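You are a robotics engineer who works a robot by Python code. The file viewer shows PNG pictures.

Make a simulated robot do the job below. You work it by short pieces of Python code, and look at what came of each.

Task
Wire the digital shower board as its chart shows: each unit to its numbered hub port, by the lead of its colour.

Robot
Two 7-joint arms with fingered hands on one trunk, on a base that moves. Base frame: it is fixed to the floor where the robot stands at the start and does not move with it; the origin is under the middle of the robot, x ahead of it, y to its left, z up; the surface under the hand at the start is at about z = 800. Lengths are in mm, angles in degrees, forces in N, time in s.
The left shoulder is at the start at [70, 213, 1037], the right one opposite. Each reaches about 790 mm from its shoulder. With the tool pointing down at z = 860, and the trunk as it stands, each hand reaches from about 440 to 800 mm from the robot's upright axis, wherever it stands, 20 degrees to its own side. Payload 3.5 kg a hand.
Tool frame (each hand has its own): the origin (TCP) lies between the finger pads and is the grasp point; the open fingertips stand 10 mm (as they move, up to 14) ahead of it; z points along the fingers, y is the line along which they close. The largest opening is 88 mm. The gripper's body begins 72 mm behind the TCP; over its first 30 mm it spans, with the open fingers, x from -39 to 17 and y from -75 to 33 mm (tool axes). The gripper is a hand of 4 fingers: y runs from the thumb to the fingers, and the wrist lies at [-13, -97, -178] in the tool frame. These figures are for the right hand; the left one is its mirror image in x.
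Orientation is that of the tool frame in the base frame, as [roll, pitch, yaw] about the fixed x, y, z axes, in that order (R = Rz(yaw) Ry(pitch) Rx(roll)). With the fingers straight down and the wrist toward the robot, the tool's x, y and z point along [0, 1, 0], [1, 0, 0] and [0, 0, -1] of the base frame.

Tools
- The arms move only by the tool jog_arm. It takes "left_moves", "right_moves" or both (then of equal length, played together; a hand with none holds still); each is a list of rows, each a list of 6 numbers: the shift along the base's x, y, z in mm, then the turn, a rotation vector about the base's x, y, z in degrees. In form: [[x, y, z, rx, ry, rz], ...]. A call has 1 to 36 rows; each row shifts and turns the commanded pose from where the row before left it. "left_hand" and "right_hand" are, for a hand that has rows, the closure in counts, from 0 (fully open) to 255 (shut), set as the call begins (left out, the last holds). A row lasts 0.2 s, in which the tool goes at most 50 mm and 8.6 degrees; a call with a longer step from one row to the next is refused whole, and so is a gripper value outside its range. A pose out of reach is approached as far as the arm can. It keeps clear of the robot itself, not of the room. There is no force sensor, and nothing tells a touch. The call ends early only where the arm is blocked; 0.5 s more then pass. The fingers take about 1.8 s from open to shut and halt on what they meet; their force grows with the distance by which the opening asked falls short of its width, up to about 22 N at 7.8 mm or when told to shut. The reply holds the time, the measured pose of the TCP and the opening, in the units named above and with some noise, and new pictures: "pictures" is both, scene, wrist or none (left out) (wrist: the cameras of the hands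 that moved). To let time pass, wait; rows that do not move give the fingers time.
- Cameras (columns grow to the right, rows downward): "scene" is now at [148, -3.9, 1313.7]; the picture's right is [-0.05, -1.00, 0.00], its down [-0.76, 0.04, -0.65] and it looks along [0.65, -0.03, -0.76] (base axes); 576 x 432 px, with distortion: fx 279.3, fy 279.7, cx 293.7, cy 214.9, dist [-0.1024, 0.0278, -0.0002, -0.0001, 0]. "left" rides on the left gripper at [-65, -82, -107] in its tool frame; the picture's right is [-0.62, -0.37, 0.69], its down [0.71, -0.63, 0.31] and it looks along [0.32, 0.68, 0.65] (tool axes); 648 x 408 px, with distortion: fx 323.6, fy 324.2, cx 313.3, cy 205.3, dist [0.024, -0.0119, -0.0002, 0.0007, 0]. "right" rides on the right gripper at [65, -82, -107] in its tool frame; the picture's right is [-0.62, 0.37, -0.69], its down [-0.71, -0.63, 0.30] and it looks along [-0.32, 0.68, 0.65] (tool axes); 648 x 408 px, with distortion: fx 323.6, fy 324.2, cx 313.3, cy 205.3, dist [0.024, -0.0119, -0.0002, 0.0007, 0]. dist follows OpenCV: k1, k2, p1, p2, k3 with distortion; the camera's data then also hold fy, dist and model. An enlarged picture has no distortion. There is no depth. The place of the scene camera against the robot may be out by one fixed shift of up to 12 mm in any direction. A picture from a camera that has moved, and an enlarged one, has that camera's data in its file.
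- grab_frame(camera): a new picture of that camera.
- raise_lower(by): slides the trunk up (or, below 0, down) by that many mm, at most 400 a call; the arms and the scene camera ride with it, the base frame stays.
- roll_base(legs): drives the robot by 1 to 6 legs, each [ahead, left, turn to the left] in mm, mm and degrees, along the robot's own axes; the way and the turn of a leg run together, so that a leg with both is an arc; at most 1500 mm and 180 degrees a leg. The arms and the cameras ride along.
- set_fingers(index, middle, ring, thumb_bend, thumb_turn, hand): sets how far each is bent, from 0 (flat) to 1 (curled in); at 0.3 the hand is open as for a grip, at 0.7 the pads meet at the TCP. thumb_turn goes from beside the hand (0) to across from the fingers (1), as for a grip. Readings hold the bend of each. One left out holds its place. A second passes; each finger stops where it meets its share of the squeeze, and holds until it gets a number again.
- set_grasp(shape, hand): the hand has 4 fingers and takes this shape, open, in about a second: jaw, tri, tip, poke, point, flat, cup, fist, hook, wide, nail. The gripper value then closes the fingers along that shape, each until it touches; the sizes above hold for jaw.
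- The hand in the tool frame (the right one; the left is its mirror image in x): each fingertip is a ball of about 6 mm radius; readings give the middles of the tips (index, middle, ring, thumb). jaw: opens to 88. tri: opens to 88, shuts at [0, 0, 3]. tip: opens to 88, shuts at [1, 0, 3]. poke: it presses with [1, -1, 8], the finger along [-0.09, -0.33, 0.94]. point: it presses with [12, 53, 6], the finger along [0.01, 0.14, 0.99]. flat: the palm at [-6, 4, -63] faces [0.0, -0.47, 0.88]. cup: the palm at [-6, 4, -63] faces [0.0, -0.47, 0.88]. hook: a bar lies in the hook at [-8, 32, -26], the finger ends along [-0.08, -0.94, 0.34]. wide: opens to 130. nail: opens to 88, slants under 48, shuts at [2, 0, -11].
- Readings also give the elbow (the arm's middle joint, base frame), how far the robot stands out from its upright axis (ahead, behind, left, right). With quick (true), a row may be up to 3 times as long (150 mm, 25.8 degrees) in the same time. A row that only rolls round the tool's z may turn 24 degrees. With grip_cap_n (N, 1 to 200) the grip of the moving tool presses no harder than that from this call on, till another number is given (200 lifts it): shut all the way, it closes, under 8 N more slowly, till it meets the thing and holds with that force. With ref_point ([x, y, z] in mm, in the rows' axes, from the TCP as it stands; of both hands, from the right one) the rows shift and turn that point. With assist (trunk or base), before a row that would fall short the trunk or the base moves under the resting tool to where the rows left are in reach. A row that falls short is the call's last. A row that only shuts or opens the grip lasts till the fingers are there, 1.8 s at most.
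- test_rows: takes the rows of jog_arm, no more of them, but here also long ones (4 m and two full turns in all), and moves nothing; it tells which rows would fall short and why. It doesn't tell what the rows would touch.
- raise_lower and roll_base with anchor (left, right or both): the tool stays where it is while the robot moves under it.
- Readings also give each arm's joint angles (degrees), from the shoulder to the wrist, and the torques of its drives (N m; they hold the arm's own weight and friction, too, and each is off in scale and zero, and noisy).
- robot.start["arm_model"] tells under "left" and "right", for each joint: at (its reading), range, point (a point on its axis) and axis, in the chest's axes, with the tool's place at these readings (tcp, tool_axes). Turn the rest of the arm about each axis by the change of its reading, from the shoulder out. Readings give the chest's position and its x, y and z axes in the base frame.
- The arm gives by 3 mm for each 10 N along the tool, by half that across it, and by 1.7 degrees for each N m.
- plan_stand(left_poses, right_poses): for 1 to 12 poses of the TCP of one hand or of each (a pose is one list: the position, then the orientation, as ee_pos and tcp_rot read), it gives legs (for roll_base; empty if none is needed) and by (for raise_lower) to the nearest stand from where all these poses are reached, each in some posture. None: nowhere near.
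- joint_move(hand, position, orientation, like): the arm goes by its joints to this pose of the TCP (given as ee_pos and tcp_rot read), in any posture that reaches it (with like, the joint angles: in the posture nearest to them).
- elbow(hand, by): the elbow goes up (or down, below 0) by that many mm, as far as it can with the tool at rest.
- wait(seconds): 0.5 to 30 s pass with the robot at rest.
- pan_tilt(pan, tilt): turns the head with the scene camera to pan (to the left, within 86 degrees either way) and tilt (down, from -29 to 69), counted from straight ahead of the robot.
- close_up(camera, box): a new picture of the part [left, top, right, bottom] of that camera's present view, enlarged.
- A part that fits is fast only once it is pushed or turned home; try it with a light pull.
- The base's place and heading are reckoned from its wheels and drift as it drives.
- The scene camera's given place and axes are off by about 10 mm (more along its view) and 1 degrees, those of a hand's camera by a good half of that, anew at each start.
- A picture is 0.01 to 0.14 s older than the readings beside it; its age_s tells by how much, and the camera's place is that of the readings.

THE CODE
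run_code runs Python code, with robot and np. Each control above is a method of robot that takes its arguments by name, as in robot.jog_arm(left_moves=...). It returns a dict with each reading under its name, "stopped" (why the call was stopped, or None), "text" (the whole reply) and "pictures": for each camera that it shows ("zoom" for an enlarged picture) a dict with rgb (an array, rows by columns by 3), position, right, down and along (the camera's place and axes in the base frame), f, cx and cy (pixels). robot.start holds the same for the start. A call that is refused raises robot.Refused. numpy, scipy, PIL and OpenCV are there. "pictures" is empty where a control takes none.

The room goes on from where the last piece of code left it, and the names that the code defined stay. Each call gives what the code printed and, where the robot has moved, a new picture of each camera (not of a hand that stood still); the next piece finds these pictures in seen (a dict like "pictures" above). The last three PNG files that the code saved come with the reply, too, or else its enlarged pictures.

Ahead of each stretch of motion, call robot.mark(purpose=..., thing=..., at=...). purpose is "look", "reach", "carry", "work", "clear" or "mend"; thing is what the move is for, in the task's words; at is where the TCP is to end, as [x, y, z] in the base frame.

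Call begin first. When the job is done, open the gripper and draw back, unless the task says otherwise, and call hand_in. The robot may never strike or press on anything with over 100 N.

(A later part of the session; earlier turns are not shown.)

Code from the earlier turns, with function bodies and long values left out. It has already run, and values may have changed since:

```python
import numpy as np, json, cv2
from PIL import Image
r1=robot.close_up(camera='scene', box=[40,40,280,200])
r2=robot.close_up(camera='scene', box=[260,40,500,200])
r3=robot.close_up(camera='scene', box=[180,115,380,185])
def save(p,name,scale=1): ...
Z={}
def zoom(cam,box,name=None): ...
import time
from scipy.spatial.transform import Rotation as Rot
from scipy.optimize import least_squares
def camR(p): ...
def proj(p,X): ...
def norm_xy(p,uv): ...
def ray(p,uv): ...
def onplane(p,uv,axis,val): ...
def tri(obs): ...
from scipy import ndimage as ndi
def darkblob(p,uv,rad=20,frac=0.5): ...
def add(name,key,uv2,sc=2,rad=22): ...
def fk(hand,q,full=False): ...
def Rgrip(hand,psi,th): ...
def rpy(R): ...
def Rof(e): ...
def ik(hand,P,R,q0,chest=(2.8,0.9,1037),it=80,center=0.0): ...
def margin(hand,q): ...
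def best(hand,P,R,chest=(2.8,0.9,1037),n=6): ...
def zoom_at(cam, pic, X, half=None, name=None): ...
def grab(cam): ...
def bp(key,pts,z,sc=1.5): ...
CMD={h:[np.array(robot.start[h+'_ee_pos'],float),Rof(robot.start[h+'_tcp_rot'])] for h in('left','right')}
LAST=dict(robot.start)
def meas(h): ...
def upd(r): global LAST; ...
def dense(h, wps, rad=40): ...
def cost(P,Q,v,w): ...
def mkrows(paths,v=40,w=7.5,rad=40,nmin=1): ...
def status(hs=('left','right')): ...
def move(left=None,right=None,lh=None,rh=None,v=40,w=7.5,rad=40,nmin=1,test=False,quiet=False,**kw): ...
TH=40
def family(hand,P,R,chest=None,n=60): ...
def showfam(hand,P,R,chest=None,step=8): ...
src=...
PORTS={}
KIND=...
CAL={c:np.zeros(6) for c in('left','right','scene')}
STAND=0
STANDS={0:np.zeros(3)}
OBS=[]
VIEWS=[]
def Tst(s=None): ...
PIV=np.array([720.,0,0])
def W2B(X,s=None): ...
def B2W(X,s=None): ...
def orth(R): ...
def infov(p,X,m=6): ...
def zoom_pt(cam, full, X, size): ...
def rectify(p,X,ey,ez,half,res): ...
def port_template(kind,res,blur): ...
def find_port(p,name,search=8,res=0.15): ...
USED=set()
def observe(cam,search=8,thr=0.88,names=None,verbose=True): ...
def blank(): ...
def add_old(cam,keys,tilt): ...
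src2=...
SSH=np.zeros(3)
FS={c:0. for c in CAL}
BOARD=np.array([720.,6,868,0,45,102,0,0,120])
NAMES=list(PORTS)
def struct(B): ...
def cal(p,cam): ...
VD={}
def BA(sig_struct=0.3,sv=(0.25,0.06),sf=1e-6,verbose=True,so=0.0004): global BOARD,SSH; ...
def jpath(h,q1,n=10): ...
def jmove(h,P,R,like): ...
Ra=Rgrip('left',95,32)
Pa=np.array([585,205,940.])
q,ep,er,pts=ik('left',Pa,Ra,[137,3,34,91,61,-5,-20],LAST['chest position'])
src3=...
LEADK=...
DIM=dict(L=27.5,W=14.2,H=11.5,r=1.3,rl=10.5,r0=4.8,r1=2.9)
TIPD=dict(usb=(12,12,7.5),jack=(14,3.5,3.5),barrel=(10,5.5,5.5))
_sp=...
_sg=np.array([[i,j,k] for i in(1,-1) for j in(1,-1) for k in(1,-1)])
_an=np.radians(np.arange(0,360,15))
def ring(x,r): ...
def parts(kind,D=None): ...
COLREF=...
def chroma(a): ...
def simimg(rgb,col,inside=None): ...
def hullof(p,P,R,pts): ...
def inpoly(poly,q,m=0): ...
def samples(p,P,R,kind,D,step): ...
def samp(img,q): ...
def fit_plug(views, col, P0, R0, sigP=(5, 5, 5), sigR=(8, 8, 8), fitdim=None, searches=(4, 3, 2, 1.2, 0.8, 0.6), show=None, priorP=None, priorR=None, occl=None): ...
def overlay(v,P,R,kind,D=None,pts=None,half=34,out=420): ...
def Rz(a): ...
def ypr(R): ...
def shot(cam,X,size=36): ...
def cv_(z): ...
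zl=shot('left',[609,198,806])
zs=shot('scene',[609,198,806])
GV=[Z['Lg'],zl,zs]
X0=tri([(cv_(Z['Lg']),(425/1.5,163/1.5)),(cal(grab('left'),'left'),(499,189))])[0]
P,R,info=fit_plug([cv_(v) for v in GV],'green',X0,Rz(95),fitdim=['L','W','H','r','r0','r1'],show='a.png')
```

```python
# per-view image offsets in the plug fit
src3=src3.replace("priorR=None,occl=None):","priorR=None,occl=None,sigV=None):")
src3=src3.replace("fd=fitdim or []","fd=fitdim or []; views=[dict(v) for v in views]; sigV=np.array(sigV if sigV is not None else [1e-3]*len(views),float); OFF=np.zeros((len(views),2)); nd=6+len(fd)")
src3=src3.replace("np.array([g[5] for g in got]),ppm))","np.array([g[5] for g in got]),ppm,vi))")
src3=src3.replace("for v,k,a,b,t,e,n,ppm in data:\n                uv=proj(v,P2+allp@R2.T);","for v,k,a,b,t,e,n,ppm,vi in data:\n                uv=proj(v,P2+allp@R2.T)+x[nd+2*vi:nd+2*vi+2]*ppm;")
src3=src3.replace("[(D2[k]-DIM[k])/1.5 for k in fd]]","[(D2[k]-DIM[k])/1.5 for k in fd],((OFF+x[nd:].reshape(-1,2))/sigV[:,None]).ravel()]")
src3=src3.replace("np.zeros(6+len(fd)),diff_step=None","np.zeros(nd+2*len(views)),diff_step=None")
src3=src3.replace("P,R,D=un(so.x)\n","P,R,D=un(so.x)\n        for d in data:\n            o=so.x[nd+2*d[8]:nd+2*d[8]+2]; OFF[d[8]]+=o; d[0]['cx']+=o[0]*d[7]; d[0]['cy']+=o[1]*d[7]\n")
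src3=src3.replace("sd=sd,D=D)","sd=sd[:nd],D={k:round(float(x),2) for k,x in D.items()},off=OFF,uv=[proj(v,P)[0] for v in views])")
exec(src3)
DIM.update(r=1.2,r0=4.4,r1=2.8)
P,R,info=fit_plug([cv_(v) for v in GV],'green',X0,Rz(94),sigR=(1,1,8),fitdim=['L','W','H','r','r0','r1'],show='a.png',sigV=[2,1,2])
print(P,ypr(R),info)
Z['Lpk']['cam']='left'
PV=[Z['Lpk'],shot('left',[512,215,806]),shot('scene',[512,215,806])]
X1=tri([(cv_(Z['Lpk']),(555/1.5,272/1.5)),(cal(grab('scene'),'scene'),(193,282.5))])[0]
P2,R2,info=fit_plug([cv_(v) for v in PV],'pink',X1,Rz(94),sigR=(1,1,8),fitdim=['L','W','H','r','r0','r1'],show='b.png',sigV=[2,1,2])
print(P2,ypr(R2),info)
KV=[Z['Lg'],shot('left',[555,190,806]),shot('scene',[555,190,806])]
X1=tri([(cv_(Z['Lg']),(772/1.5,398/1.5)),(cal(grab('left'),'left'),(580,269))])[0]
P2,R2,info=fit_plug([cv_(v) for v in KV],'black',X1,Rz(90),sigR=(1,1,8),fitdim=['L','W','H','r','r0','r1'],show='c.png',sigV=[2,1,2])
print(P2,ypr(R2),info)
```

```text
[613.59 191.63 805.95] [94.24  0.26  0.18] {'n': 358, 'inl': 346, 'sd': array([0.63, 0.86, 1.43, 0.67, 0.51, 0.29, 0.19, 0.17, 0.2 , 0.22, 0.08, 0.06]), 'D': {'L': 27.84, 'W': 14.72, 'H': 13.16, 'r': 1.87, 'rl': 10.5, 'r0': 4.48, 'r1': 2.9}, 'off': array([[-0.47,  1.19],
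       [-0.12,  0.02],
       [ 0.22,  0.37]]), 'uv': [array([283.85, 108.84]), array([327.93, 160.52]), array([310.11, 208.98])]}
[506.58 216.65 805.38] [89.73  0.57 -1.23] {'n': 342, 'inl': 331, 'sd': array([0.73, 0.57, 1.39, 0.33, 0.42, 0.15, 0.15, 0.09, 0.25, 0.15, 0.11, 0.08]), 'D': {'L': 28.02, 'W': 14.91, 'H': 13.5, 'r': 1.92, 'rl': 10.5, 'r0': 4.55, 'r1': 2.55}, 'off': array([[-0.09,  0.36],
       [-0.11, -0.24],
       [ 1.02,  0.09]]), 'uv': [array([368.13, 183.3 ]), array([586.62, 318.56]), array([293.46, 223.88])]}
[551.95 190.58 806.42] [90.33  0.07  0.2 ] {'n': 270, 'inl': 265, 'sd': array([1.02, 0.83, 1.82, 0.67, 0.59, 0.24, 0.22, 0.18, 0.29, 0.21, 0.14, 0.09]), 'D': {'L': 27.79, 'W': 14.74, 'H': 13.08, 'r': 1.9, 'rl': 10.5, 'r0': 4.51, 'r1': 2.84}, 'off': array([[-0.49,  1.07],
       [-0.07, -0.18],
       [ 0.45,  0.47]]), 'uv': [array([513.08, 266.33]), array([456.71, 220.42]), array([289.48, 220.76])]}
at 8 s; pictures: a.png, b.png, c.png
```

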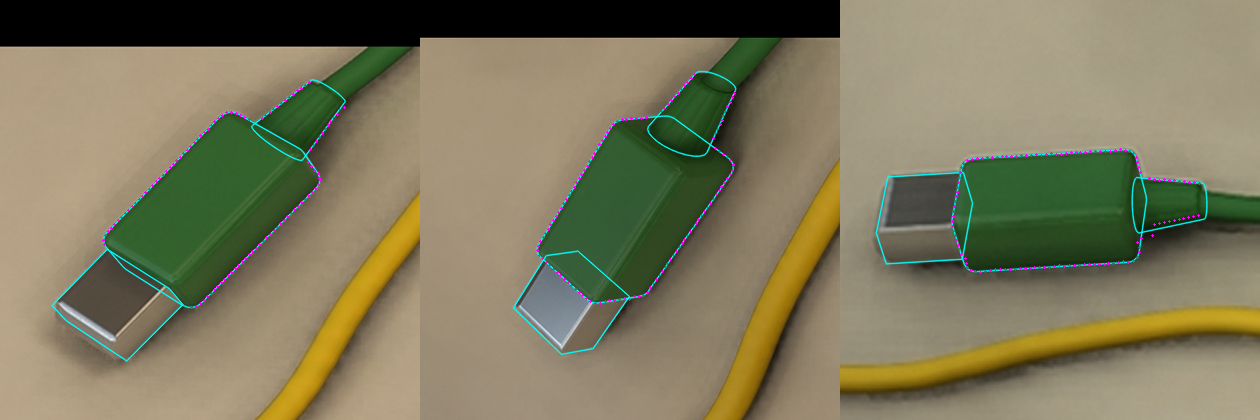

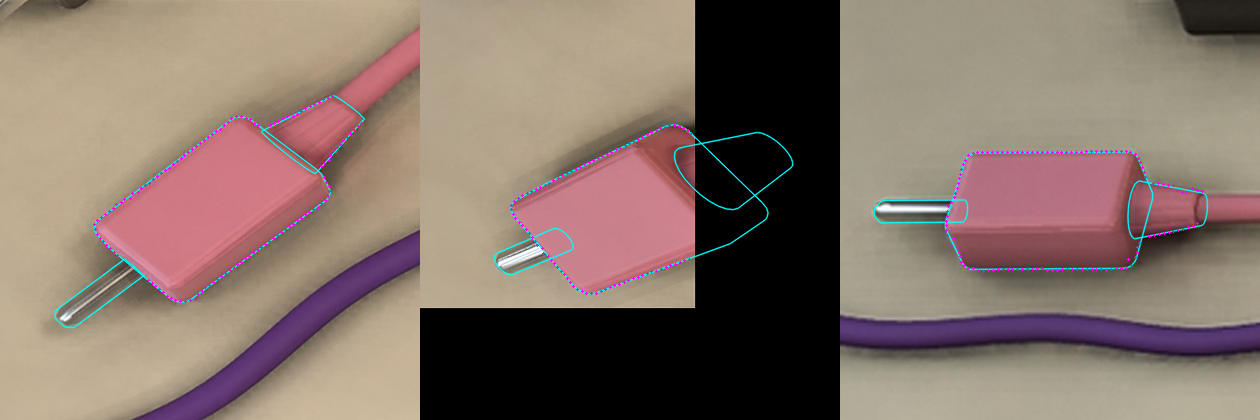

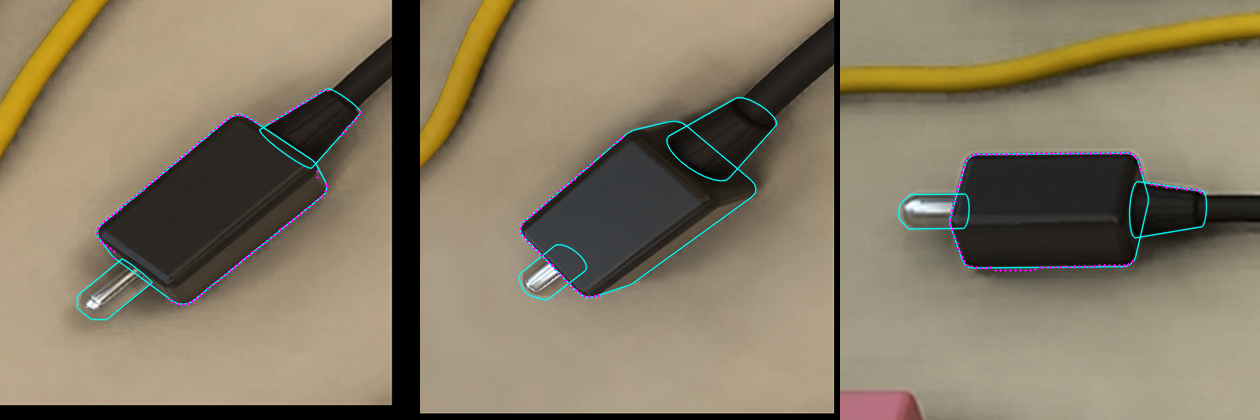

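```python
DIM.update(L=27.9,W=14.85,H=13.1,r=1.9,r0=4.5,r1=2.85,rl=10.2); TIPD.update(usb=(11.8,12,7.5),barrel=(9.5,5.5,5.5))
src2b=r'''
LM={}; LMYAW={}; ZT=806.5; BPRI=None
def BA(sig_struct=0.15,sv=(0.25,0.06),sf=1e-6,verbose=True,so=0.0004,its=6):
    global SSH,BOARD,ZT
    cams=['left','right','scene']; ns=max(STANDS)+1; nv=len(VIEWS); LN=list(LM); AN=NAMES+LN; nl=len(LN)
    x0=np.r_[np.concatenate([CAL[c] for c in cams]),SSH,[FS[c] for c in cams],BOARD,(np.array([PORTS[n] for n in NAMES])-struct(BOARD)).ravel(),ZT,np.array([LM[n]-[0,0,ZT] for n in LN]).ravel(),np.concatenate([STANDS[s] for s in range(ns)]),np.concatenate([VD.get(v,np.zeros(6)) for v in range(nv)])]
    iS=88+3*nl; iV=iS+3*ns
    vi=np.array([o[0] for o in OBS]); pi=np.array([AN.index(o[1]) for o in OBS]); xy=np.array([o[2] for o in OBS])
    ci=np.array([cams.index(v['cam']) for v in VIEWS]); si=np.array([v['stand'] for v in VIEWS]); VP=np.array([v['P'] for v in VIEWS]); VR=np.array([v['R'] for v in VIEWS])
    sig=np.r_[np.tile([4,4,4,.008,.008,.008],2),[6,6,10,.014,.014,.014],[6,6,6],[sf]*3,[1e2,1e2,1e2,1,10,10,10,10,10],[sig_struct]*54,3,np.tile([30,30,0.25],nl),[1e-4,1e-4,1e-7],np.tile([15,15,.02],ns-1),np.tile([sv[0]]*3+[np.radians(sv[1])]*3,nv)]
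    mean=np.zeros(len(x0)); mean[24:33]=BOARD; mean[87]=806.5; mean[88:iS]=x0[88:iS]; mean[90:iS:3]=0
    if BPRI:
        for k,(m_,s_) in BPRI.items(): mean[24+k]=m_; sig[24+k]=s_
    def pred(x):
        C=x[:18].reshape(3,6); X=np.r_[struct(x[24:33])+x[33:87].reshape(18,3),x[88:iS].reshape(-1,3)+[0,0,x[87]]]; S=x[iS:iV].reshape(-1,3); V=x[iV:].reshape(-1,6)
        Pc=VP+np.einsum('vij,vj->vi',VR,C[ci,:3])+V[:,:3]+(ci==2)[:,None]*x[18:21]
        Rc=Rot.from_rotvec(V[:,3:]).as_matrix()@VR@Rot.from_rotvec(C[ci,3:]).as_matrix()
        s=S[si[vi]]; Y=X[pi]-PIV; c,sn=np.cos(s[:,2]),np.sin(s[:,2])
        Y=np.stack([c*Y[:,0]-sn*Y[:,1]+s[:,0],sn*Y[:,0]+c*Y[:,1]+s[:,1],Y[:,2]],1)+PIV
        cc=np.einsum('oji,oj->oi',Rc[vi],Y-Pc[vi]); 
        return cc[:,:2]/cc[:,2:]*(1+x[21:24][ci[vi]])[:,None]-xy,cc[:,2]
    x=x0.copy(); step=np.minimum(sig,1)*1e-3+1e-9; step[27]=1e-6
    for it in range(its):
        r,d=pred(x); so_i=np.hypot(so,np.where(pi<18,0.08,0.2)/d); e=np.linalg.norm(r,axis=1)/so_i; w=(1/np.sqrt(1+(e/(3 if it>1 else 1e3))**2)/so_i).repeat(2)
        J=np.zeros((len(OBS)*2,len(x)))
        for k in range(iV):
            xx=x.copy(); xx[k]+=step[k]; J[:,k]=(pred(xx)[0]-r).ravel()/step[k]
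        for k in range(6):
            xx=x.copy(); xx[iV+k::6]+=step[iV+k]; dd=(pred(xx)[0]-r).ravel()/step[iV+k]; J[np.arange(len(dd)),iV+6*vi.repeat(2)+k]=dd
        Js=J*w[:,None]*sig; A=Js.T@Js+np.eye(len(x)); x=x-sig*np.linalg.solve(A,Js.T@(r.ravel()*w)+(x-mean)/sig)
    r,d=pred(x); sd=np.sqrt(np.diag(np.linalg.inv(A)))*sig
    for k,c in enumerate(cams): CAL[c]=x[6*k:6*k+6].copy(); FS[c]=x[21+k] if sf>1e-5 else 0.
    SSH=x[18:21].copy(); BOARD=x[24:33].copy(); X=struct(BOARD)+x[33:87].reshape(18,3); ZT=x[87]
    for n,p in zip(NAMES,X): PORTS[n]=p
    for k,n in enumerate(LN): LM[n]=x[88+3*k:91+3*k]+[0,0,ZT]
    for s in range(ns): STANDS[s]=x[iS+3*s:iS+3*s+3].copy()
    for v in range(nv): VD[v]=x[iV+6*v:iV+6*v+6].copy()
    em=np.linalg.norm(r,axis=1)*d
    if verbose:
        for k,c in enumerate(cams): print(c,CAL[c][:3],np.degrees(CAL[c][3:]),'sd',sd[6*k:6*k+3],np.degrees(sd[6*k+3:6*k+6]),'fs %.4f'%FS[c])
        print('SSH',SSH,'board',BOARD,'yaw',np.degrees(BOARD[3]).round(2),'sd',sd[24:27],'ZT %.2f +- %.2f'%(ZT,sd[87]),'max port dev',np.abs(x[33:87]).max().round(2))
    V=x[iV:].reshape(-1,6)
    print('BA: res rms %.2f max %.2f (%s); view dev %.2f mm %.3f deg; stand'%(np.sqrt((em**2).mean()),em.max(),OBS[em.argmax()][:2],np.sqrt((V[:,:3]**2).mean()),np.degrees(np.sqrt((V[:,3:]**2).mean()))),STANDS[STAND][:2],np.degrees(STANDS[STAND][2]).round(2),'last view dev',V[-1,:3],np.degrees(V[-1,3:]))
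    return em
def obs_plug(name,z,vid,wide=False,show=None,minin=45):
    col=name[:-1]; X=W2B(LM[name]); v=cv_(z); yw=np.degrees(STANDS[STAND][2])
    P,R,info=fit_plug([v],col,X,Rz(LMYAW[name]+yw),sigP=(8,8,0.05),sigR=(0.5,0.5,8),searches=(9,6,4,2,1.2,0.8,0.6) if wide else (3,2,1.2,0.8,0.6),show=show)
    ok=info['inl']>=minin and max(info['sd'][:2])<0.6
    if ok:
        OBS.append((vid,name,norm_xy(z,proj(v,P)[0])[0]))
        if info['sd'][5]<0.7: LMYAW[name]=ypr(R)[0]-yw
        if wide: LM[name]=B2W(P)
    return ok,P,R,info
GONE=set()
def observe_plugs(cam,names=None,wide=False,vid=None):
    full=grab(cam); pc=cal(full,cam); vid=max(i for i,v in enumerate(VIEWS) if v['cam']==cam) if vid is None else vid; got=[]
    for n in (names or LM):
        if n in GONE or not infov(pc,W2B(LM[n]),12): continue
        z=zoom_pt(cam,full,W2B(LM[n]),36); z['cam']=cam; X=W2B(LM[n]); ok,P,R,info=obs_plug(n,z,vid,wide)
        got.append('%s:%s %d/%d d=%s'%(n,'ok' if ok else 'NO',info['inl'],info['n'],np.round(P-X,1)[:2]))
    print(cam,got)
'''
exec(src2b)
sf_=cal(grab('scene'),'scene')
pix={'green':((212.5,245.5),(428,232.5)),'yellow':((115,253.5),(343,254)),'black':((208.5,266.5),(443,263)),'pink':((193,282.5),(441,282)),'purple':((106,284.5),(358,314)),'blue':((152,303),(416,299)),'grey':((222,344),(499,325)),'orange':((69,356.5),(374,359)),'red':((213,379.5),(521,369))}
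for c,(a,b) in pix.items():
    X=onplane(sf_,[a,b],2,806.5); LM[c+'L']=X[0]; LM[c+'R']=X[1]; LMYAW[c+'L']=90; LMYAW[c+'R']=-90
t0=time.time()
observe_plugs('scene',wide=True); observe_plugs('left',['greenL','blackL','pinkL','yellowL'])
for n,k in(('greenL','Lg'),('blackL','Lg'),('pinkL','Lpk'),('blueL','Lb')):
    Z[k]['cam']='left'; print(n,obs_plug(n,Z[k],0)[0])
print(time.time()-t0)
BA()
for n in LM: print(n,LM[n],round(LMYAW[n],1))
blank()
```

```text
scene ['greenL:ok 111/125 d=[-2.1 -0.8]', 'greenR:ok 110/119 d=[-1.7  4.2]', 'yellowL:ok 82/82 d=[-1.   1.6]', 'yellowR:ok 123/123 d=[-0.3  2.3]', 'blackL:ok 107/107 d=[0.5 0.8]', 'blackR:ok 107/110 d=[-1.   1.3]', 'pinkL:ok 118/123 d=[-1.2  0.5]', 'pinkR:ok 112/123 d=[ 3.1 -0.3]', 'purpleL:ok 79/85 d=[ 0.6 -0.3]', 'purpleR:ok 117/122 d=[-0.4  0.5]', 'blueL:ok 120/120 d=[-1.6 -1.4]', 'blueR:ok 115/124 d=[-0.4  2.3]', 'greyL:ok 61/63 d=[-2.2  1.3]', 'greyR:ok 103/110 d=[-0.5 -0.3]', 'orangeL:NO 21/39 d=[2.  0.3]', 'orangeR:ok 123/124 d=[-1.6  1.9]', 'redL:ok 91/91 d=[-0.3 -0.2]', 'redR:ok 99/99 d=[-0.2  0.1]']
left ['greenL:ok 124/124 d=[0.7 0.2]', 'blackL:ok 46/46 d=[0.7 0.4]', 'pinkL:ok 87/87 d=[1.  0.5]', 'yellowL:NO 41/43 d=[ 1.1 -1.1]']
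greenL True
blackL True
pinkL True
blueL True
32.445735692977905
left [ 1.81 -3.58 -3.93] [ 0.39 -0.24 -0.53] sd [1.69 2.19 2.01] [0.13 0.11 0.1 ] fs 0.0000
right [-2.32  1.33  7.76] [-0.27  0.   -0.25] sd [2.74 2.13 1.74] [0.15 0.14 0.11] fs 0.0000
scene [-4.03 -3.59  5.  ] [-0.39  1.29 -0.06] sd [4.21 0.85 1.43] [0.16 0.1  0.08] fs 0.0000
SSH [-2.76  4.39 -1.16] board [718.31  -0.52 870.93  -0.    45.26 100.57  -0.11  -0.02 118.69] yaw -0.07 sd [2.72 2.12 1.21] ZT 805.26 +- 1.12 max port dev 0.02
BA: res rms 0.07 max 0.16 ((1, 'H5')); view dev 0.08 mm 0.031 deg; stand [ 0. -0.] -0.0 last view dev [ 0.03  0.02 -0.01] [ 0.02 -0.   -0.  ]
greenL [613.46 191.51 805.25] 94.3
greenR [ 655.97 -361.65  805.26] -85.5
yellowL [586.22 431.73 805.26] 90.0
yellowR [ 587.65 -123.52  805.26] -90.6
blackL [551.96 190.33 805.26] 90.4
blackR [ 555.   -364.57  805.26] -89.4
pinkL [506.5  215.78 805.28] 89.8
pinkR [ 505.82 -339.33  805.26] -90.4
purpleL [499.   411.11 805.26] 89.4
purpleR [ 431.14 -133.89  805.26] -86.9
blueL [454.25 288.98 805.24] 83.1
blueR [ 461.49 -263.7   805.26] -92.6
greyL [370.63 130.93 805.26] 92.8
greyR [ 394.5  -423.3   805.26] -87.7
orangeL [341.17 409.87 805.26] 90
orangeR [ 340.26 -146.4   805.26] -90.2
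redL [310.32 135.54 805.26] 90.0
redR [ 309.47 -419.19  805.26] -90.0
at 8 s; pictures: z.png
```

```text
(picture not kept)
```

```python
BPRI={4:(45,0.02),5:(100,0.04),8:(118,0.1),6:(0,0.1),7:(0,0.1)}
BA()
def tips(h):
    P,R=meas(h); return P+np.array(LAST[h+'_fingertips'])@R.T
def drawball(im,v,X,r,s=1,col=(255,255,0)):
    d=X-v['position']; d/=np.linalg.norm(d); a=np.cross(d,[0.3,0.5,0.8]); a/=np.linalg.norm(a); b=np.cross(d,a)
    an=np.linspace(0,2*np.pi,40); q=(proj(v,X+r*(np.cos(an)[:,None]*a+np.sin(an)[:,None]*b))+0.5)*s-0.5
    cv2.polylines(im,[(q*16).astype(np.int32)],True,col,1,cv2.LINE_AA,4)
T=tips('left'); print(LAST['left_fingertips'])
z=shot('left',(T[0]+T[3])/2,32); v=cv_(z); im=cv2.resize(z['rgb'],None,fx=1.8,fy=1.8,interpolation=cv2.INTER_CUBIC)
for X in T: drawball(im,v,X,6,1.8)
save(im,'a.png')
z=shot('scene',(T[0]+T[3])/2,50); v=cv_(z); im=cv2.resize(z['rgb'],None,fx=1.5,fy=1.5,interpolation=cv2.INTER_CUBIC)
for X in T: drawball(im,v,X,6,1.5)
save(im,'b.png')
```

```text
left [ 2.28 -1.29 -2.05] [ 0.4  -0.27 -0.53] sd [1.57 1.77 1.62] [0.13 0.09 0.09] fs 0.0000
right [-6.07 -0.51  8.34] [-0.28 -0.04 -0.27] sd [1.46 1.87 1.69] [0.13 0.1  0.11] fs 0.0000
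scene [-5.68 -3.23  4.58] [-0.43  1.28 -0.07] sd [4.11 0.78 1.39] [0.1  0.1  0.08] fs 0.0000
SSH [-0.63  5.84 -3.43] board [716.51   2.82 870.94  -0.    45.   100.01  -0.01  -0.01 118.  ] yaw -0.05 sd [2.43 0.89 1.09] ZT 805.51 +- 1.04 max port dev 0.03
BA: res rms 0.07 max 0.16 ((1, 'H5')); view dev 0.09 mm 0.032 deg; stand [-0.  0.] -0.0 last view dev [ 0.03  0.01 -0.  ] [ 0.01 -0.    0.  ]
[[-0.1, 21.2, 3.5], [6.7, -3.1, -39.7], [21.2, -5.6, -47.0], [-0.1, -20.7, 2.9]]
at 8 s; pictures: a.png, b.png
```

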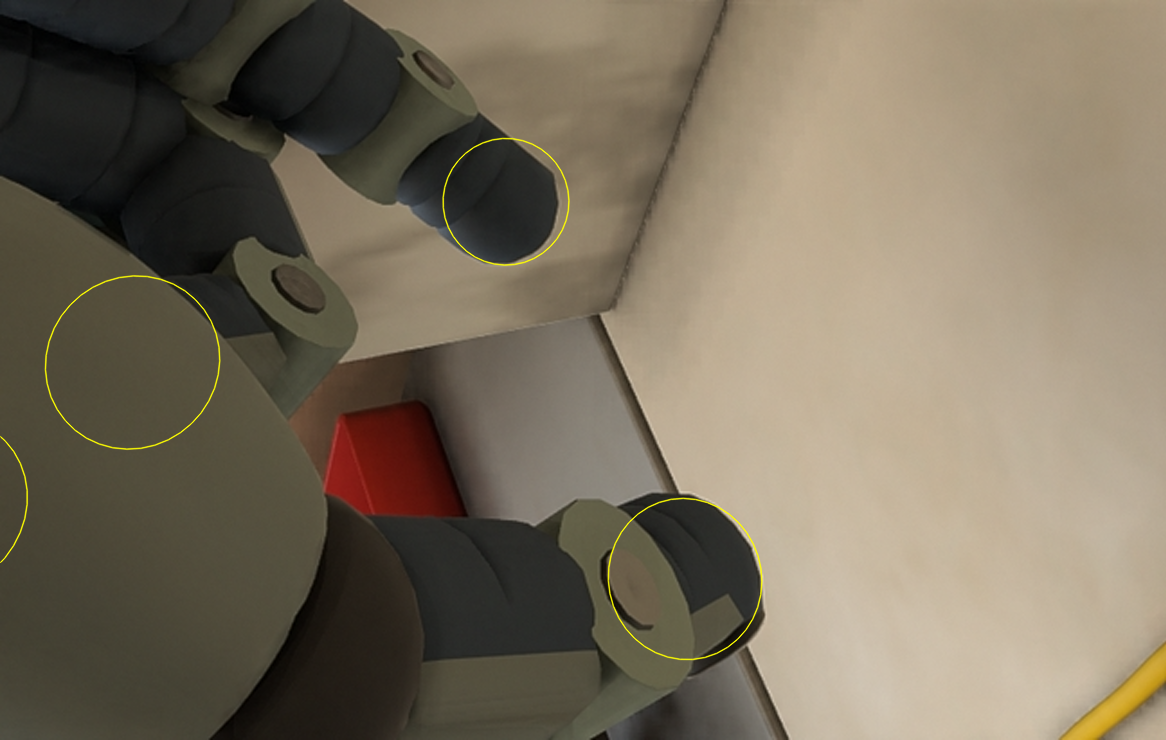

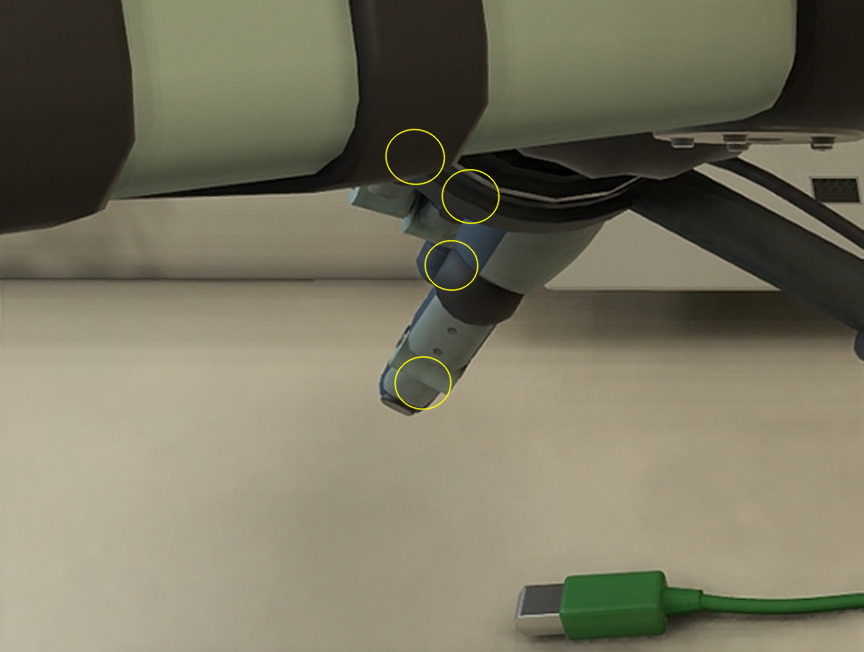

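```python
print('yellow cable',onplane(v,np.array([(520,647),(600,636),(680,625)])/1.5,2,802))
sf_=cal(grab('left'),'left'); print(onplane(sf_,[(530,228),(545,195),(562,168)],2,802))
PINCH=np.array([0,0,3.3])
def grasp_pose(h,name,back=2.0,up=1.0,th=None):
    th=TH if th is None else th; psi=LMYAW[name]+np.degrees(STANDS[STAND][2]); R=Rgrip(h,psi,th)
    X=W2B(LM[name])-back*np.array([np.cos(np.radians(psi)),np.sin(np.radians(psi)),0])+[0,0,up]
    return X-R@PINCH,R
_move=move
def move(left=None,right=None,force=False,**kw):
    if not kw.get('test') and not force:
        paths={h:p for h,p in(('left',left),('right',right)) if p is not None}
        rows,end=mkrows(paths,kw.get('v',40),kw.get('w',7.5),kw.get('rad',40),kw.get('nmin',1))
        t=robot.test_rows(**{h+'_moves':rows[h] for h in rows})['text']
        if 'short' in t: raise RuntimeError(t)
    return _move(left=left,right=right,**kw)
P,R=grasp_pose('left','greenL'); print(P)
move(left=[(P+[0,0,28],R)],test=True)
r=move(left=[(P+[0,0,28],R)],lh=186)
print(r['left_fingertips'])
observe('left');observe_plugs('left',['greenL','blackL','pinkL','yellowL']); BA(); print(LM['greenL'],LMYAW['greenL'])
T=tips('left')
z=shot('scene',(T[0]+T[3])/2,50); v=cv_(z); im=cv2.resize(z['rgb'],None,fx=1.5,fy=1.5,interpolation=cv2.INTER_CUBIC)
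for X in T[[0,3]]: drawball(im,v,X,6,1.5)
save(im,'b.png')
```

```text
yellow cable [[600.03 218.18 802.  ]
 [603.94 196.87 802.  ]
 [607.89 175.33 802.  ]]
[[584.75 199.56 802.  ]
 [591.32 178.69 802.  ]
 [594.37 161.71 802.  ]]
[612.62 189.7  809.04]
5 rows: every row is in reach
left fingertips at the last pose, as now bent (base frame): [[633.0, 193.0, 835.0], [611.0, 169.0, 872.0], [608.0, 175.0, 887.0], [592.0, 190.0, 835.0]]
left P [612.6 192.4 835.7] err [-0.02  2.7  -1.34] rot err [0.1  0.01 0.06] open 24.8 q [120.0, -11.3, 25.4, 76.6, 61.1, -2.5, -18.3] elbow [330.5, 142.0, 1155.4]
t 10.2 base [0.7, -0.0, 0.3] chest [3.5, -0.7, 1037.3] stopped None
[[0.5, 17.9, 3.6], [8.5, -3.2, -40.3], [21.2, -5.6, -47.0], [0.9, -19.3, 1.8]]
view 7 left ['H1:0.97', 'H2:0.98']
left ['greenL:ok 56/57 d=[-0.6  1.6]', 'blackL:NO 35/35 d=[-1.5  1.1]']
left [ 1.71 -2.16 -2.35] [ 0.4  -0.18 -0.46] sd [1.46 1.7  1.6 ] [0.12 0.08 0.08] fs 0.0000
right [-5.41 -0.16  8.05] [-0.33 -0.03 -0.24] sd [1.34 1.84 1.66] [0.12 0.1  0.1 ] fs 0.0000
scene [-5.55 -3.2   4.54] [-0.45  1.32 -0.04] sd [4.1  0.78 1.39] [0.1  0.1  0.08] fs 0.0000
SSH [-0.66  5.71 -2.8 ] board [716.25   2.01 871.41  -0.    45.   100.     0.03  -0.01 117.99] yaw -0.12 sd [2.41 0.74 0.94] ZT 806.14 +- 0.92 max port dev 0.06
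BA: res rms 0.08 max 0.26 ((7, 'greenL')); view dev 0.14 mm 0.033 deg; stand [-0. -0.] 0.0 last view dev [ 0.3   0.01 -0.2 ] [-0.02  0.02 -0.03]
[612.05 193.1  806.19] 95.19528421259415
at 10 s; pictures: scene, left, b.png
```

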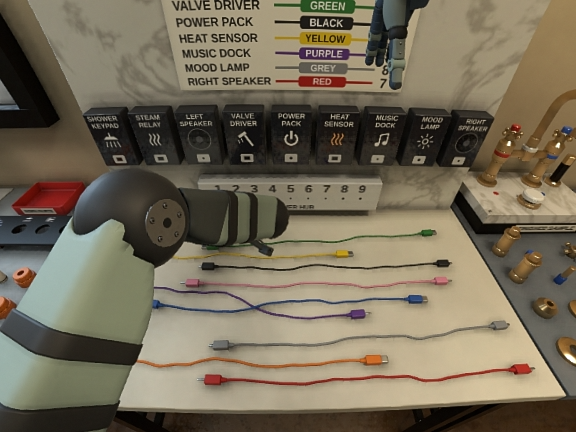

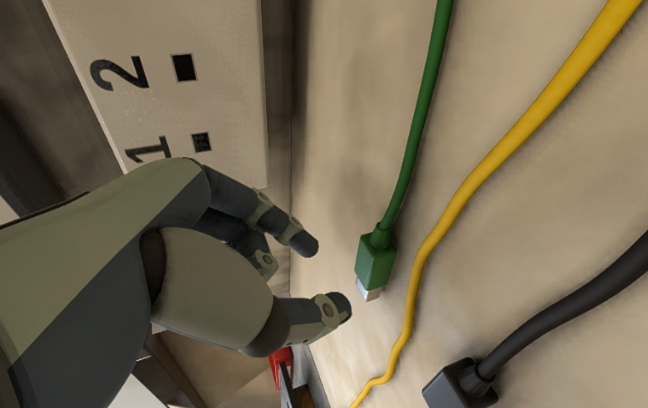

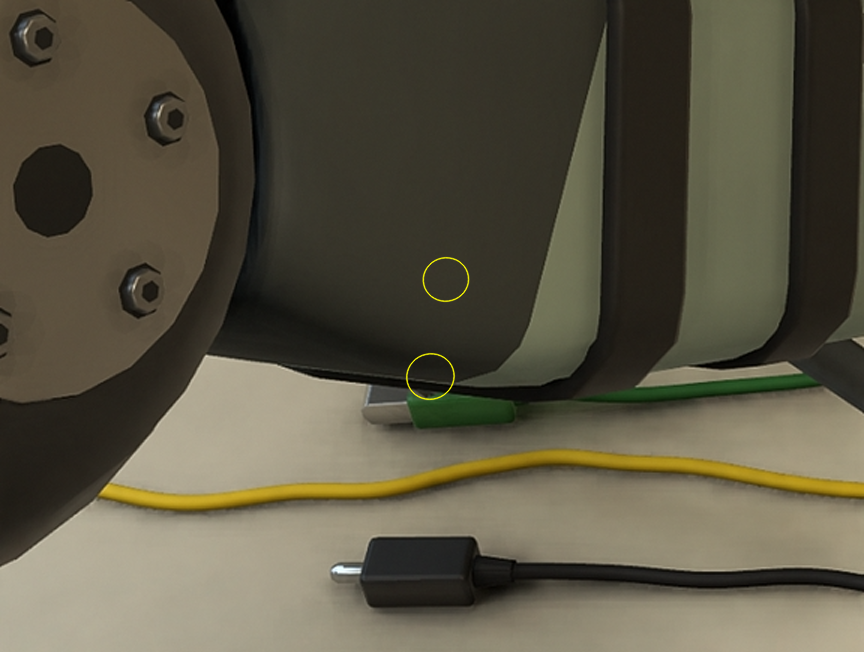

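```python
def comp(h,P,R,k=1.0):
    # commanded pose that should give the measured pose P,R, by the present offset
    Pm,Rm=meas(h); dR=Rot.from_matrix(CMD[h][1]@Rm.T).as_rotvec()*k
    return (np.array(P)+k*(CMD[h][0]-Pm),Rot.from_rotvec(dR).as_matrix()@R)
P,R=grasp_pose('left','greenL',back=1.5,up=1.3); P=P+[1.5,0,0]
tq0=np.array(LAST['left_joint torques'])
r=move(left=[comp('left',P,R)],v=12)
print('want',P); print(tips('left')[[0,3]],r['left_fingertips'],np.array(r['left_joint torques'])-tq0)
observe('left');observe_plugs('left',['greenL'])
T=tips('left')
z=shot('left',LM['greenL'],30); v=cv_(z); im=cv2.resize(z['rgb'],None,fx=1.5,fy=1.5,interpolation=cv2.INTER_CUBIC)
for X in T[[0,3]]: drawball(im,v,X,6,1.5)
save(im,'b.png')
```

```text
left P [614.6 187.7 810.9] err [ 0.7   0.91 -0.45] rot err [ 0.2   0.02 -0.14] open 24.9 q [116.0, -12.7, 24.3, 73.9, 61.0, -1.9, -16.9] elbow [339.4, 135.4, 1139.9]
t 11.3 base [0.7, -0.0, 0.3] chest [3.5, -0.7, 1037.3] stopped None
want [613.88 189.5  810.01]
[[632.2  191.95 808.47]
 [595.21 187.86 810.1 ]] [[0.5, 17.9, 3.6], [8.5, -3.2, -40.3], [21.2, -5.6, -47.0], [0.9, -19.3, 1.8]] [ 0.25 -1.09  0.11 -0.23  0.06  0.02  0.03]
view 8 left ['H2:0.97']
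left ['greenL:NO 37/38 d=[1.9 3.6]']
at 11 s; pictures: scene, left, b.png
```

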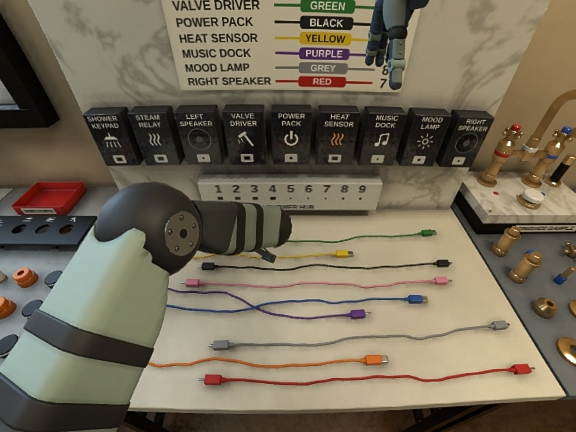

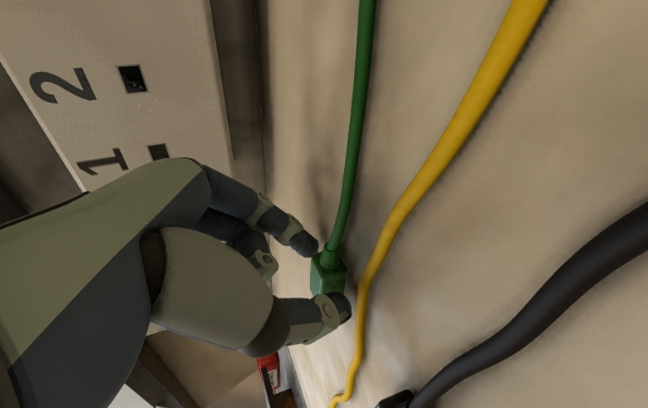

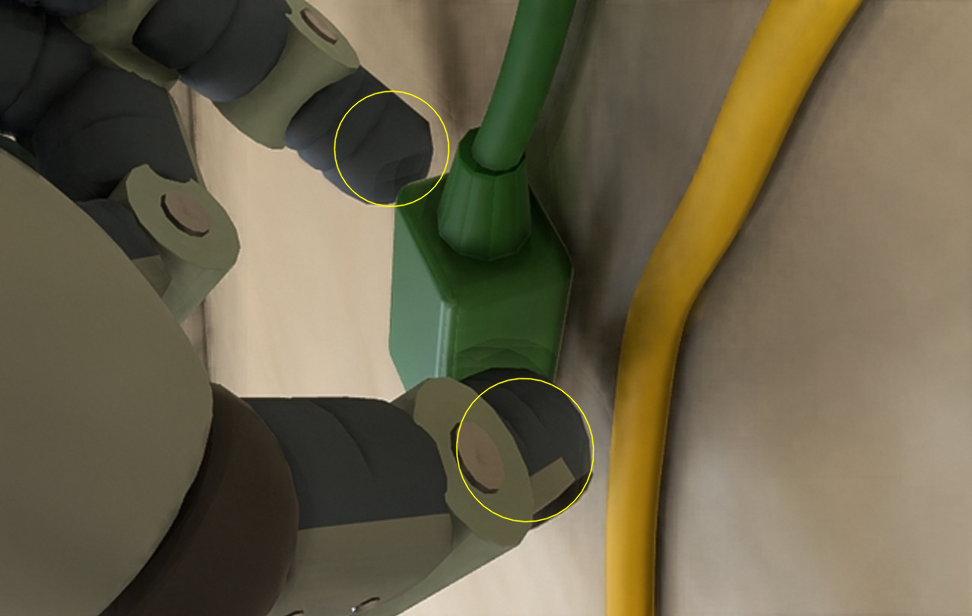

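```python
r=move(left=[(CMD['left'][0]+[-1.5,1.2,-2.0],None)],v=12)
print(tips('left')[[0,3]],r['left_joint torques'])
def grip(h,val,n=1,**kw):
    a={h+'_moves':[[0]*6]*n,h+'_hand':int(val)}
    r=upd(robot.jog_arm(**a,**kw)); status([h]); print(r[h+'_fingertips'],r[h+'_bend'],r[h+'_joint torques']); return r
r=grip('left',255)
T=tips('left');print(T[[0,3]])
z=shot('left',LM['greenL'],30); v=cv_(z); im=cv2.resize(z['rgb'],None,fx=1.5,fy=1.5,interpolation=cv2.INTER_CUBIC)
for X in T[[0,3]]: drawball(im,v,X,6,1.5)
save(im,'b.png')
P,R,info=fit_plug([v],'green',LM['greenL'],Rz(95),sigP=(2,2,1),sigR=(5,5,5),show='a.png'); print(P,ypr(R),info)
```

```text
left P [612.8 189.  808.7] err [ 0.4   1.01 -0.65] rot err [ 0.2   0.02 -0.14] open 24.9 q [116.0, -12.5, 24.3, 74.5, 61.0, -1.4, -16.5] elbow [340.1, 136.9, 1138.8]
t 11.9 base [0.7, -0.0, 0.3] chest [3.5, -0.7, 1037.3] stopped None
[[630.4  193.25 806.27]
 [593.41 189.16 807.9 ]] [15.49, 2.54, 1.63, -3.1, 0.6, 0.32, 0.11]
left P [612.6 189.1 808.7] err [ 0.2   1.11 -0.65] rot err [ 0.2   0.02 -0.14] open 13.3 q [116.0, -12.5, 24.3, 74.5, 61.0, -1.4, -16.5] elbow [340.1, 136.9, 1138.8]
t 12.6 base [0.7, -0.0, 0.3] chest [3.4, -0.8, 1037.3] stopped None
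[[0.1, 14.6, 4.7], [6.9, -2.8, -39.9], [21.2, -5.6, -47.0], [-0.2, -12.9, 3.5]] [0.62, 0.93, 0.95, 0.64, 1.0] [14.92, 1.94, 1.48, -3.27, 0.54, 0.23, 0.07]
[[626.87 193.46 805.17]
 [599.57 190.07 805.89]]
[615.06 193.11 806.95] [95.14 -1.74  2.53] {'n': 37, 'inl': 37, 'sd': array([0.8 , 0.74, 0.39, 1.27, 1.07, 2.05]), 'D': {'L': 27.9, 'W': 14.85, 'H': 13.1, 'r': 1.9, 'rl': 10.2, 'r0': 4.5, 'r1': 2.85}, 'off': array([[-0., -0.]]), 'uv': [array([311.48, 189.12])]}
at 13 s; pictures: scene, left, b.png, a.png
```

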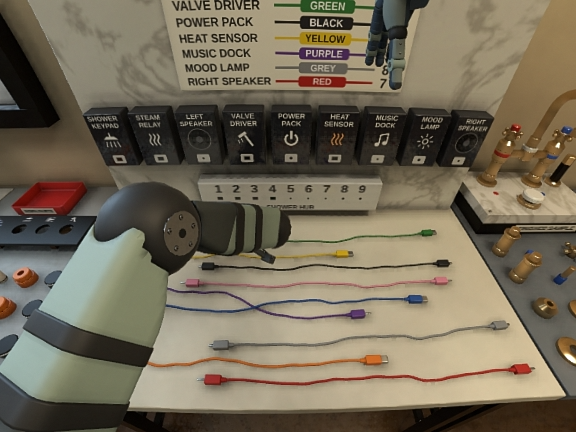

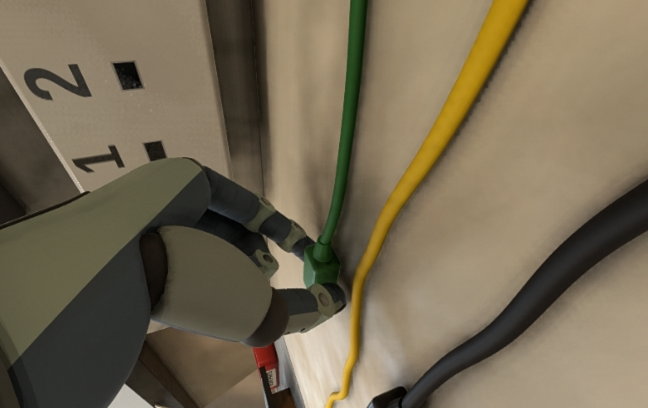

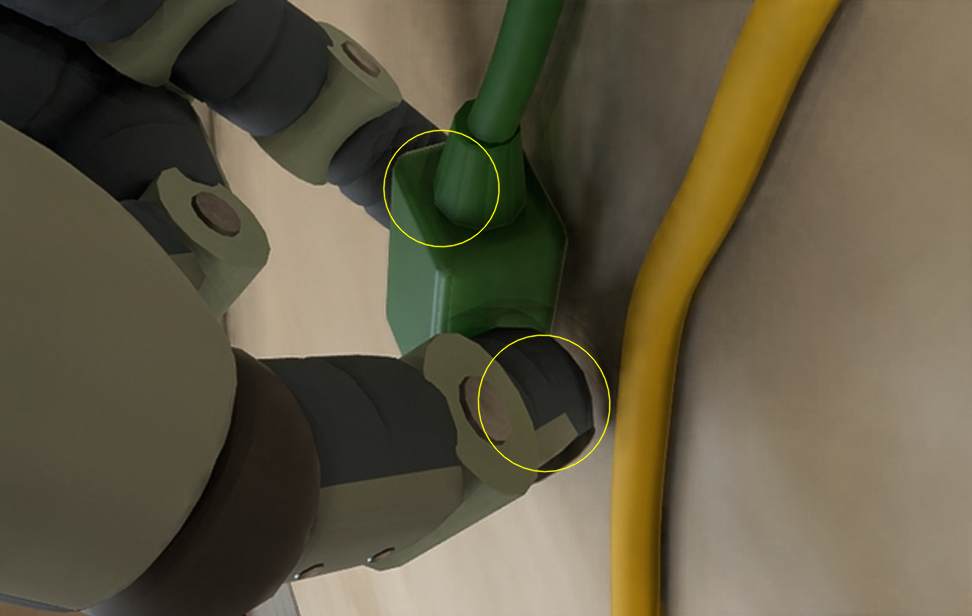

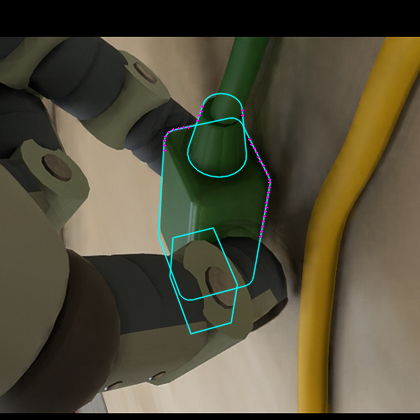

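```python
def plug_in_tool(h,P,R):
    Pm,Rm=meas(h); return Rm.T@(P-Pm),Rm.T@R
INH={}
INH['left']=plug_in_tool('left',np.array([613.6,193.1,806.3]),Rz(95.1)); print(INH['left'][0],ypr(INH['left'][1]))
def tool_for(h,tipX,Rp,col):
    p,Rt=INH[h]; R=Rp@Rt.T; c=np.array(tipX)-Rp[:,0]*(DIM['L']/2+TIPD[LEADK[col]][0]); return c-R@p,R
def port_pose(n): return W2B(PORTS[n]),Rz(np.degrees(BOARD[3]+STANDS[STAND][2]))
X,Rp=port_pose('H1'); P1,R1=tool_for('left',X-[30,0,0],Rp,'green'); print(P1,rpy(R1))
Lw=[(CMD['left'][0]+[0,0,45],None),(P1,R1)]
Pr=np.array([610,0,1000.]); Rr=Rgrip('right',0,40)
move(left=Lw,right=[(Pr,Rr)],test=True)
showfam('right',Pr,Rr)
blank()
```

```text
[1.44 1.34 4.35] [  -0.13  -40.1  -179.92]
[656.97 183.46 873.8 ] [180.   -40.1   -0.22]
15 rows: every row is in reach
left fingertips at the last pose, as now bent (base frame): [[659.0, 169.0, 871.0], [636.0, 186.0, 909.0], [642.0, 189.0, 923.0], [658.0, 196.0, 872.0]]
right fingertips at the last pose, as now bent (base frame): [[606.0, 49.0, 995.0], [617.0, 50.0, 1004.0], [626.0, 50.0, 1015.0], [609.0, -50.0, 999.0]]
[144 -23 -17  82 -56  -1 -57] [ 254 -107 1244] 0
[145   0  17  88 -22 -14 -80] [ 262 -205 1264] 23
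[139  12  37  88   2 -16 -95] [ 280 -260 1243] 31
[ 133   18   50   88   15  -15 -103] [ 293 -284 1221] 37
[ 127   22   61   87   26  -13 -110] [ 305 -299 1198] 43
[ 116   25   81   85   43   -8 -121] [ 325 -311 1155] 41
at 13 s; pictures: scene, z.png
```

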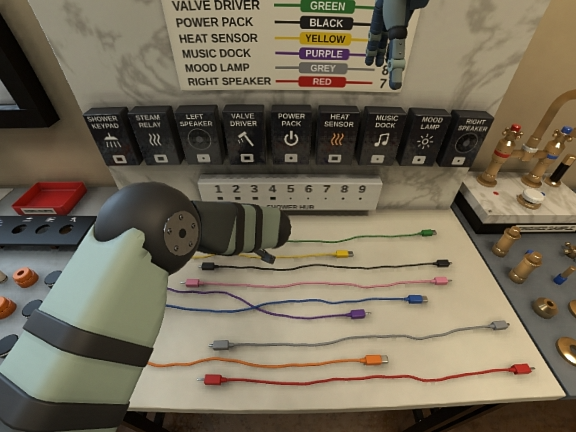

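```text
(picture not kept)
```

```python
robot.mark(purpose='carry',thing='green lead, left plug to hub port 1',at=[690,182,874])
r=upd(robot.set_grasp(shape='tip',hand='right'))
r=move(left=Lw,right=[(Pr,Rr)],rh=186)
print(r['left_fingertips'],r['right_fingertips'])
observe('left');observe('right');observe('scene'); BA()
def held(h):
    Pm,Rm=meas(h); p,Rt=INH[h]; return Pm+Rm@p,Rm@Rt
P,R=held('left'); zs=[shot(c,P,36) for c in('left','right','scene')]
Pf,Rf,info=fit_plug([cv_(z) for z in zs],'green',P,R,sigP=(2,2,2),sigR=(5,10,5),show='a.png',sigV=[1,2,2]); print(P,ypr(R),Pf,ypr(Rf),info)
```

```text
left P [656.3 184.4 874.5] err [-0.67  0.94  0.7 ] rot err [ 0.08  0.2  -0.02] open 8.9 q [126.0, 23.6, 11.1, 79.9, -25.9, -20.2, -107.3] elbow [307.0, 326.4, 1173.6]
right P [610.6   1.7 999.5] err [ 0.6  1.7 -0.5] rot err [0.15 0.3  0.23] open 24.2 q [143.4, 5.9, 25.3, 88.5, -11.9, -15.8, -86.2] elbow [267.3, -232.9, 1255.3]
t 17.7 base [0.7, -0.0, 0.3] chest [4.6, 0.4, 1036.9] stopped None
[[-0.7, 11.8, 4.0], [7.1, -2.0, -49.1], [22.0, -4.5, -55.0], [-0.5, -11.2, 2.9]] [[0.4, 17.1, 3.0], [-8.0, -2.6, -39.7], [-20.7, -5.4, -45.4], [0.7, -18.8, 2.2]]
view 9 left ['H2:0.97', 'H5:0.98', 'H6:0.99', 'U6:0.98', 'H7:0.99', 'U7:0.99', 'H8:0.99', 'U8:0.99', 'H9:0.99', 'U9:0.99']
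view 10 right ['H3:0.97', 'H4:0.97', 'U4:0.97', 'H5:0.98', 'U5:0.99', 'H6:0.98']
view 11 scene ['U1:0.98', 'H2:0.98', 'U2:0.98', 'H3:0.98', 'U3:0.99', 'H4:0.98', 'U4:0.98', 'H5:0.99', 'H6:1.00', 'H7:1.00', 'H8:0.99', 'H9:0.98']
left [ 4.65 -2.51 -4.95] [ 0.34 -0.33 -0.54] sd [0.63 0.39 0.39] [0.09 0.06 0.06] fs 0.0000
right [-5.06  3.89  7.48] [-0.26  0.01 -0.26] sd [0.64 0.54 0.54] [0.11 0.07 0.07] fs 0.0000
scene [-4.57 -3.32  4.59] [-0.39  1.28 -0.06] sd [4.   0.76 1.36] [0.08 0.08 0.06] fs 0.0000
SSH [-3.33  4.19 -3.96] board [714.18   0.05 870.78  -0.    45.01 100.02   0.02  -0.03 117.96] yaw -0.08 sd [0.32 0.36 0.61] ZT 805.15 +- 0.64 max port dev 0.07
BA: res rms 0.09 max 0.37 ((7, 'greenL')); view dev 0.20 mm 0.040 deg; stand [-0. -0.] 0.0 last view dev [ 0.    0.01 -0.  ] [ 0. -0.  0.]
[660.18 183.04 872.08] [-0.14  0.2   0.08] [661.43 182.83 869.55] [ 0.59 -2.42  2.82] {'n': 132, 'inl': 128, 'sd': array([0.65, 0.71, 0.79, 0.76, 0.23, 0.3 ]), 'D': {'L': 27.9, 'W': 14.85, 'H': 13.1, 'r': 1.9, 'rl': 10.2, 'r0': 4.5, 'r1': 2.85}, 'off': array([[-0.16, -0.4 ],
       [-0.82, -2.58],
       [-0.69,  1.55]]), 'uv': [array([335.12, 202.61]), array([306.64, 194.11]), array([293.99, 225.03])]}
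at 18 s; pictures: scene, right, left, a.png
```

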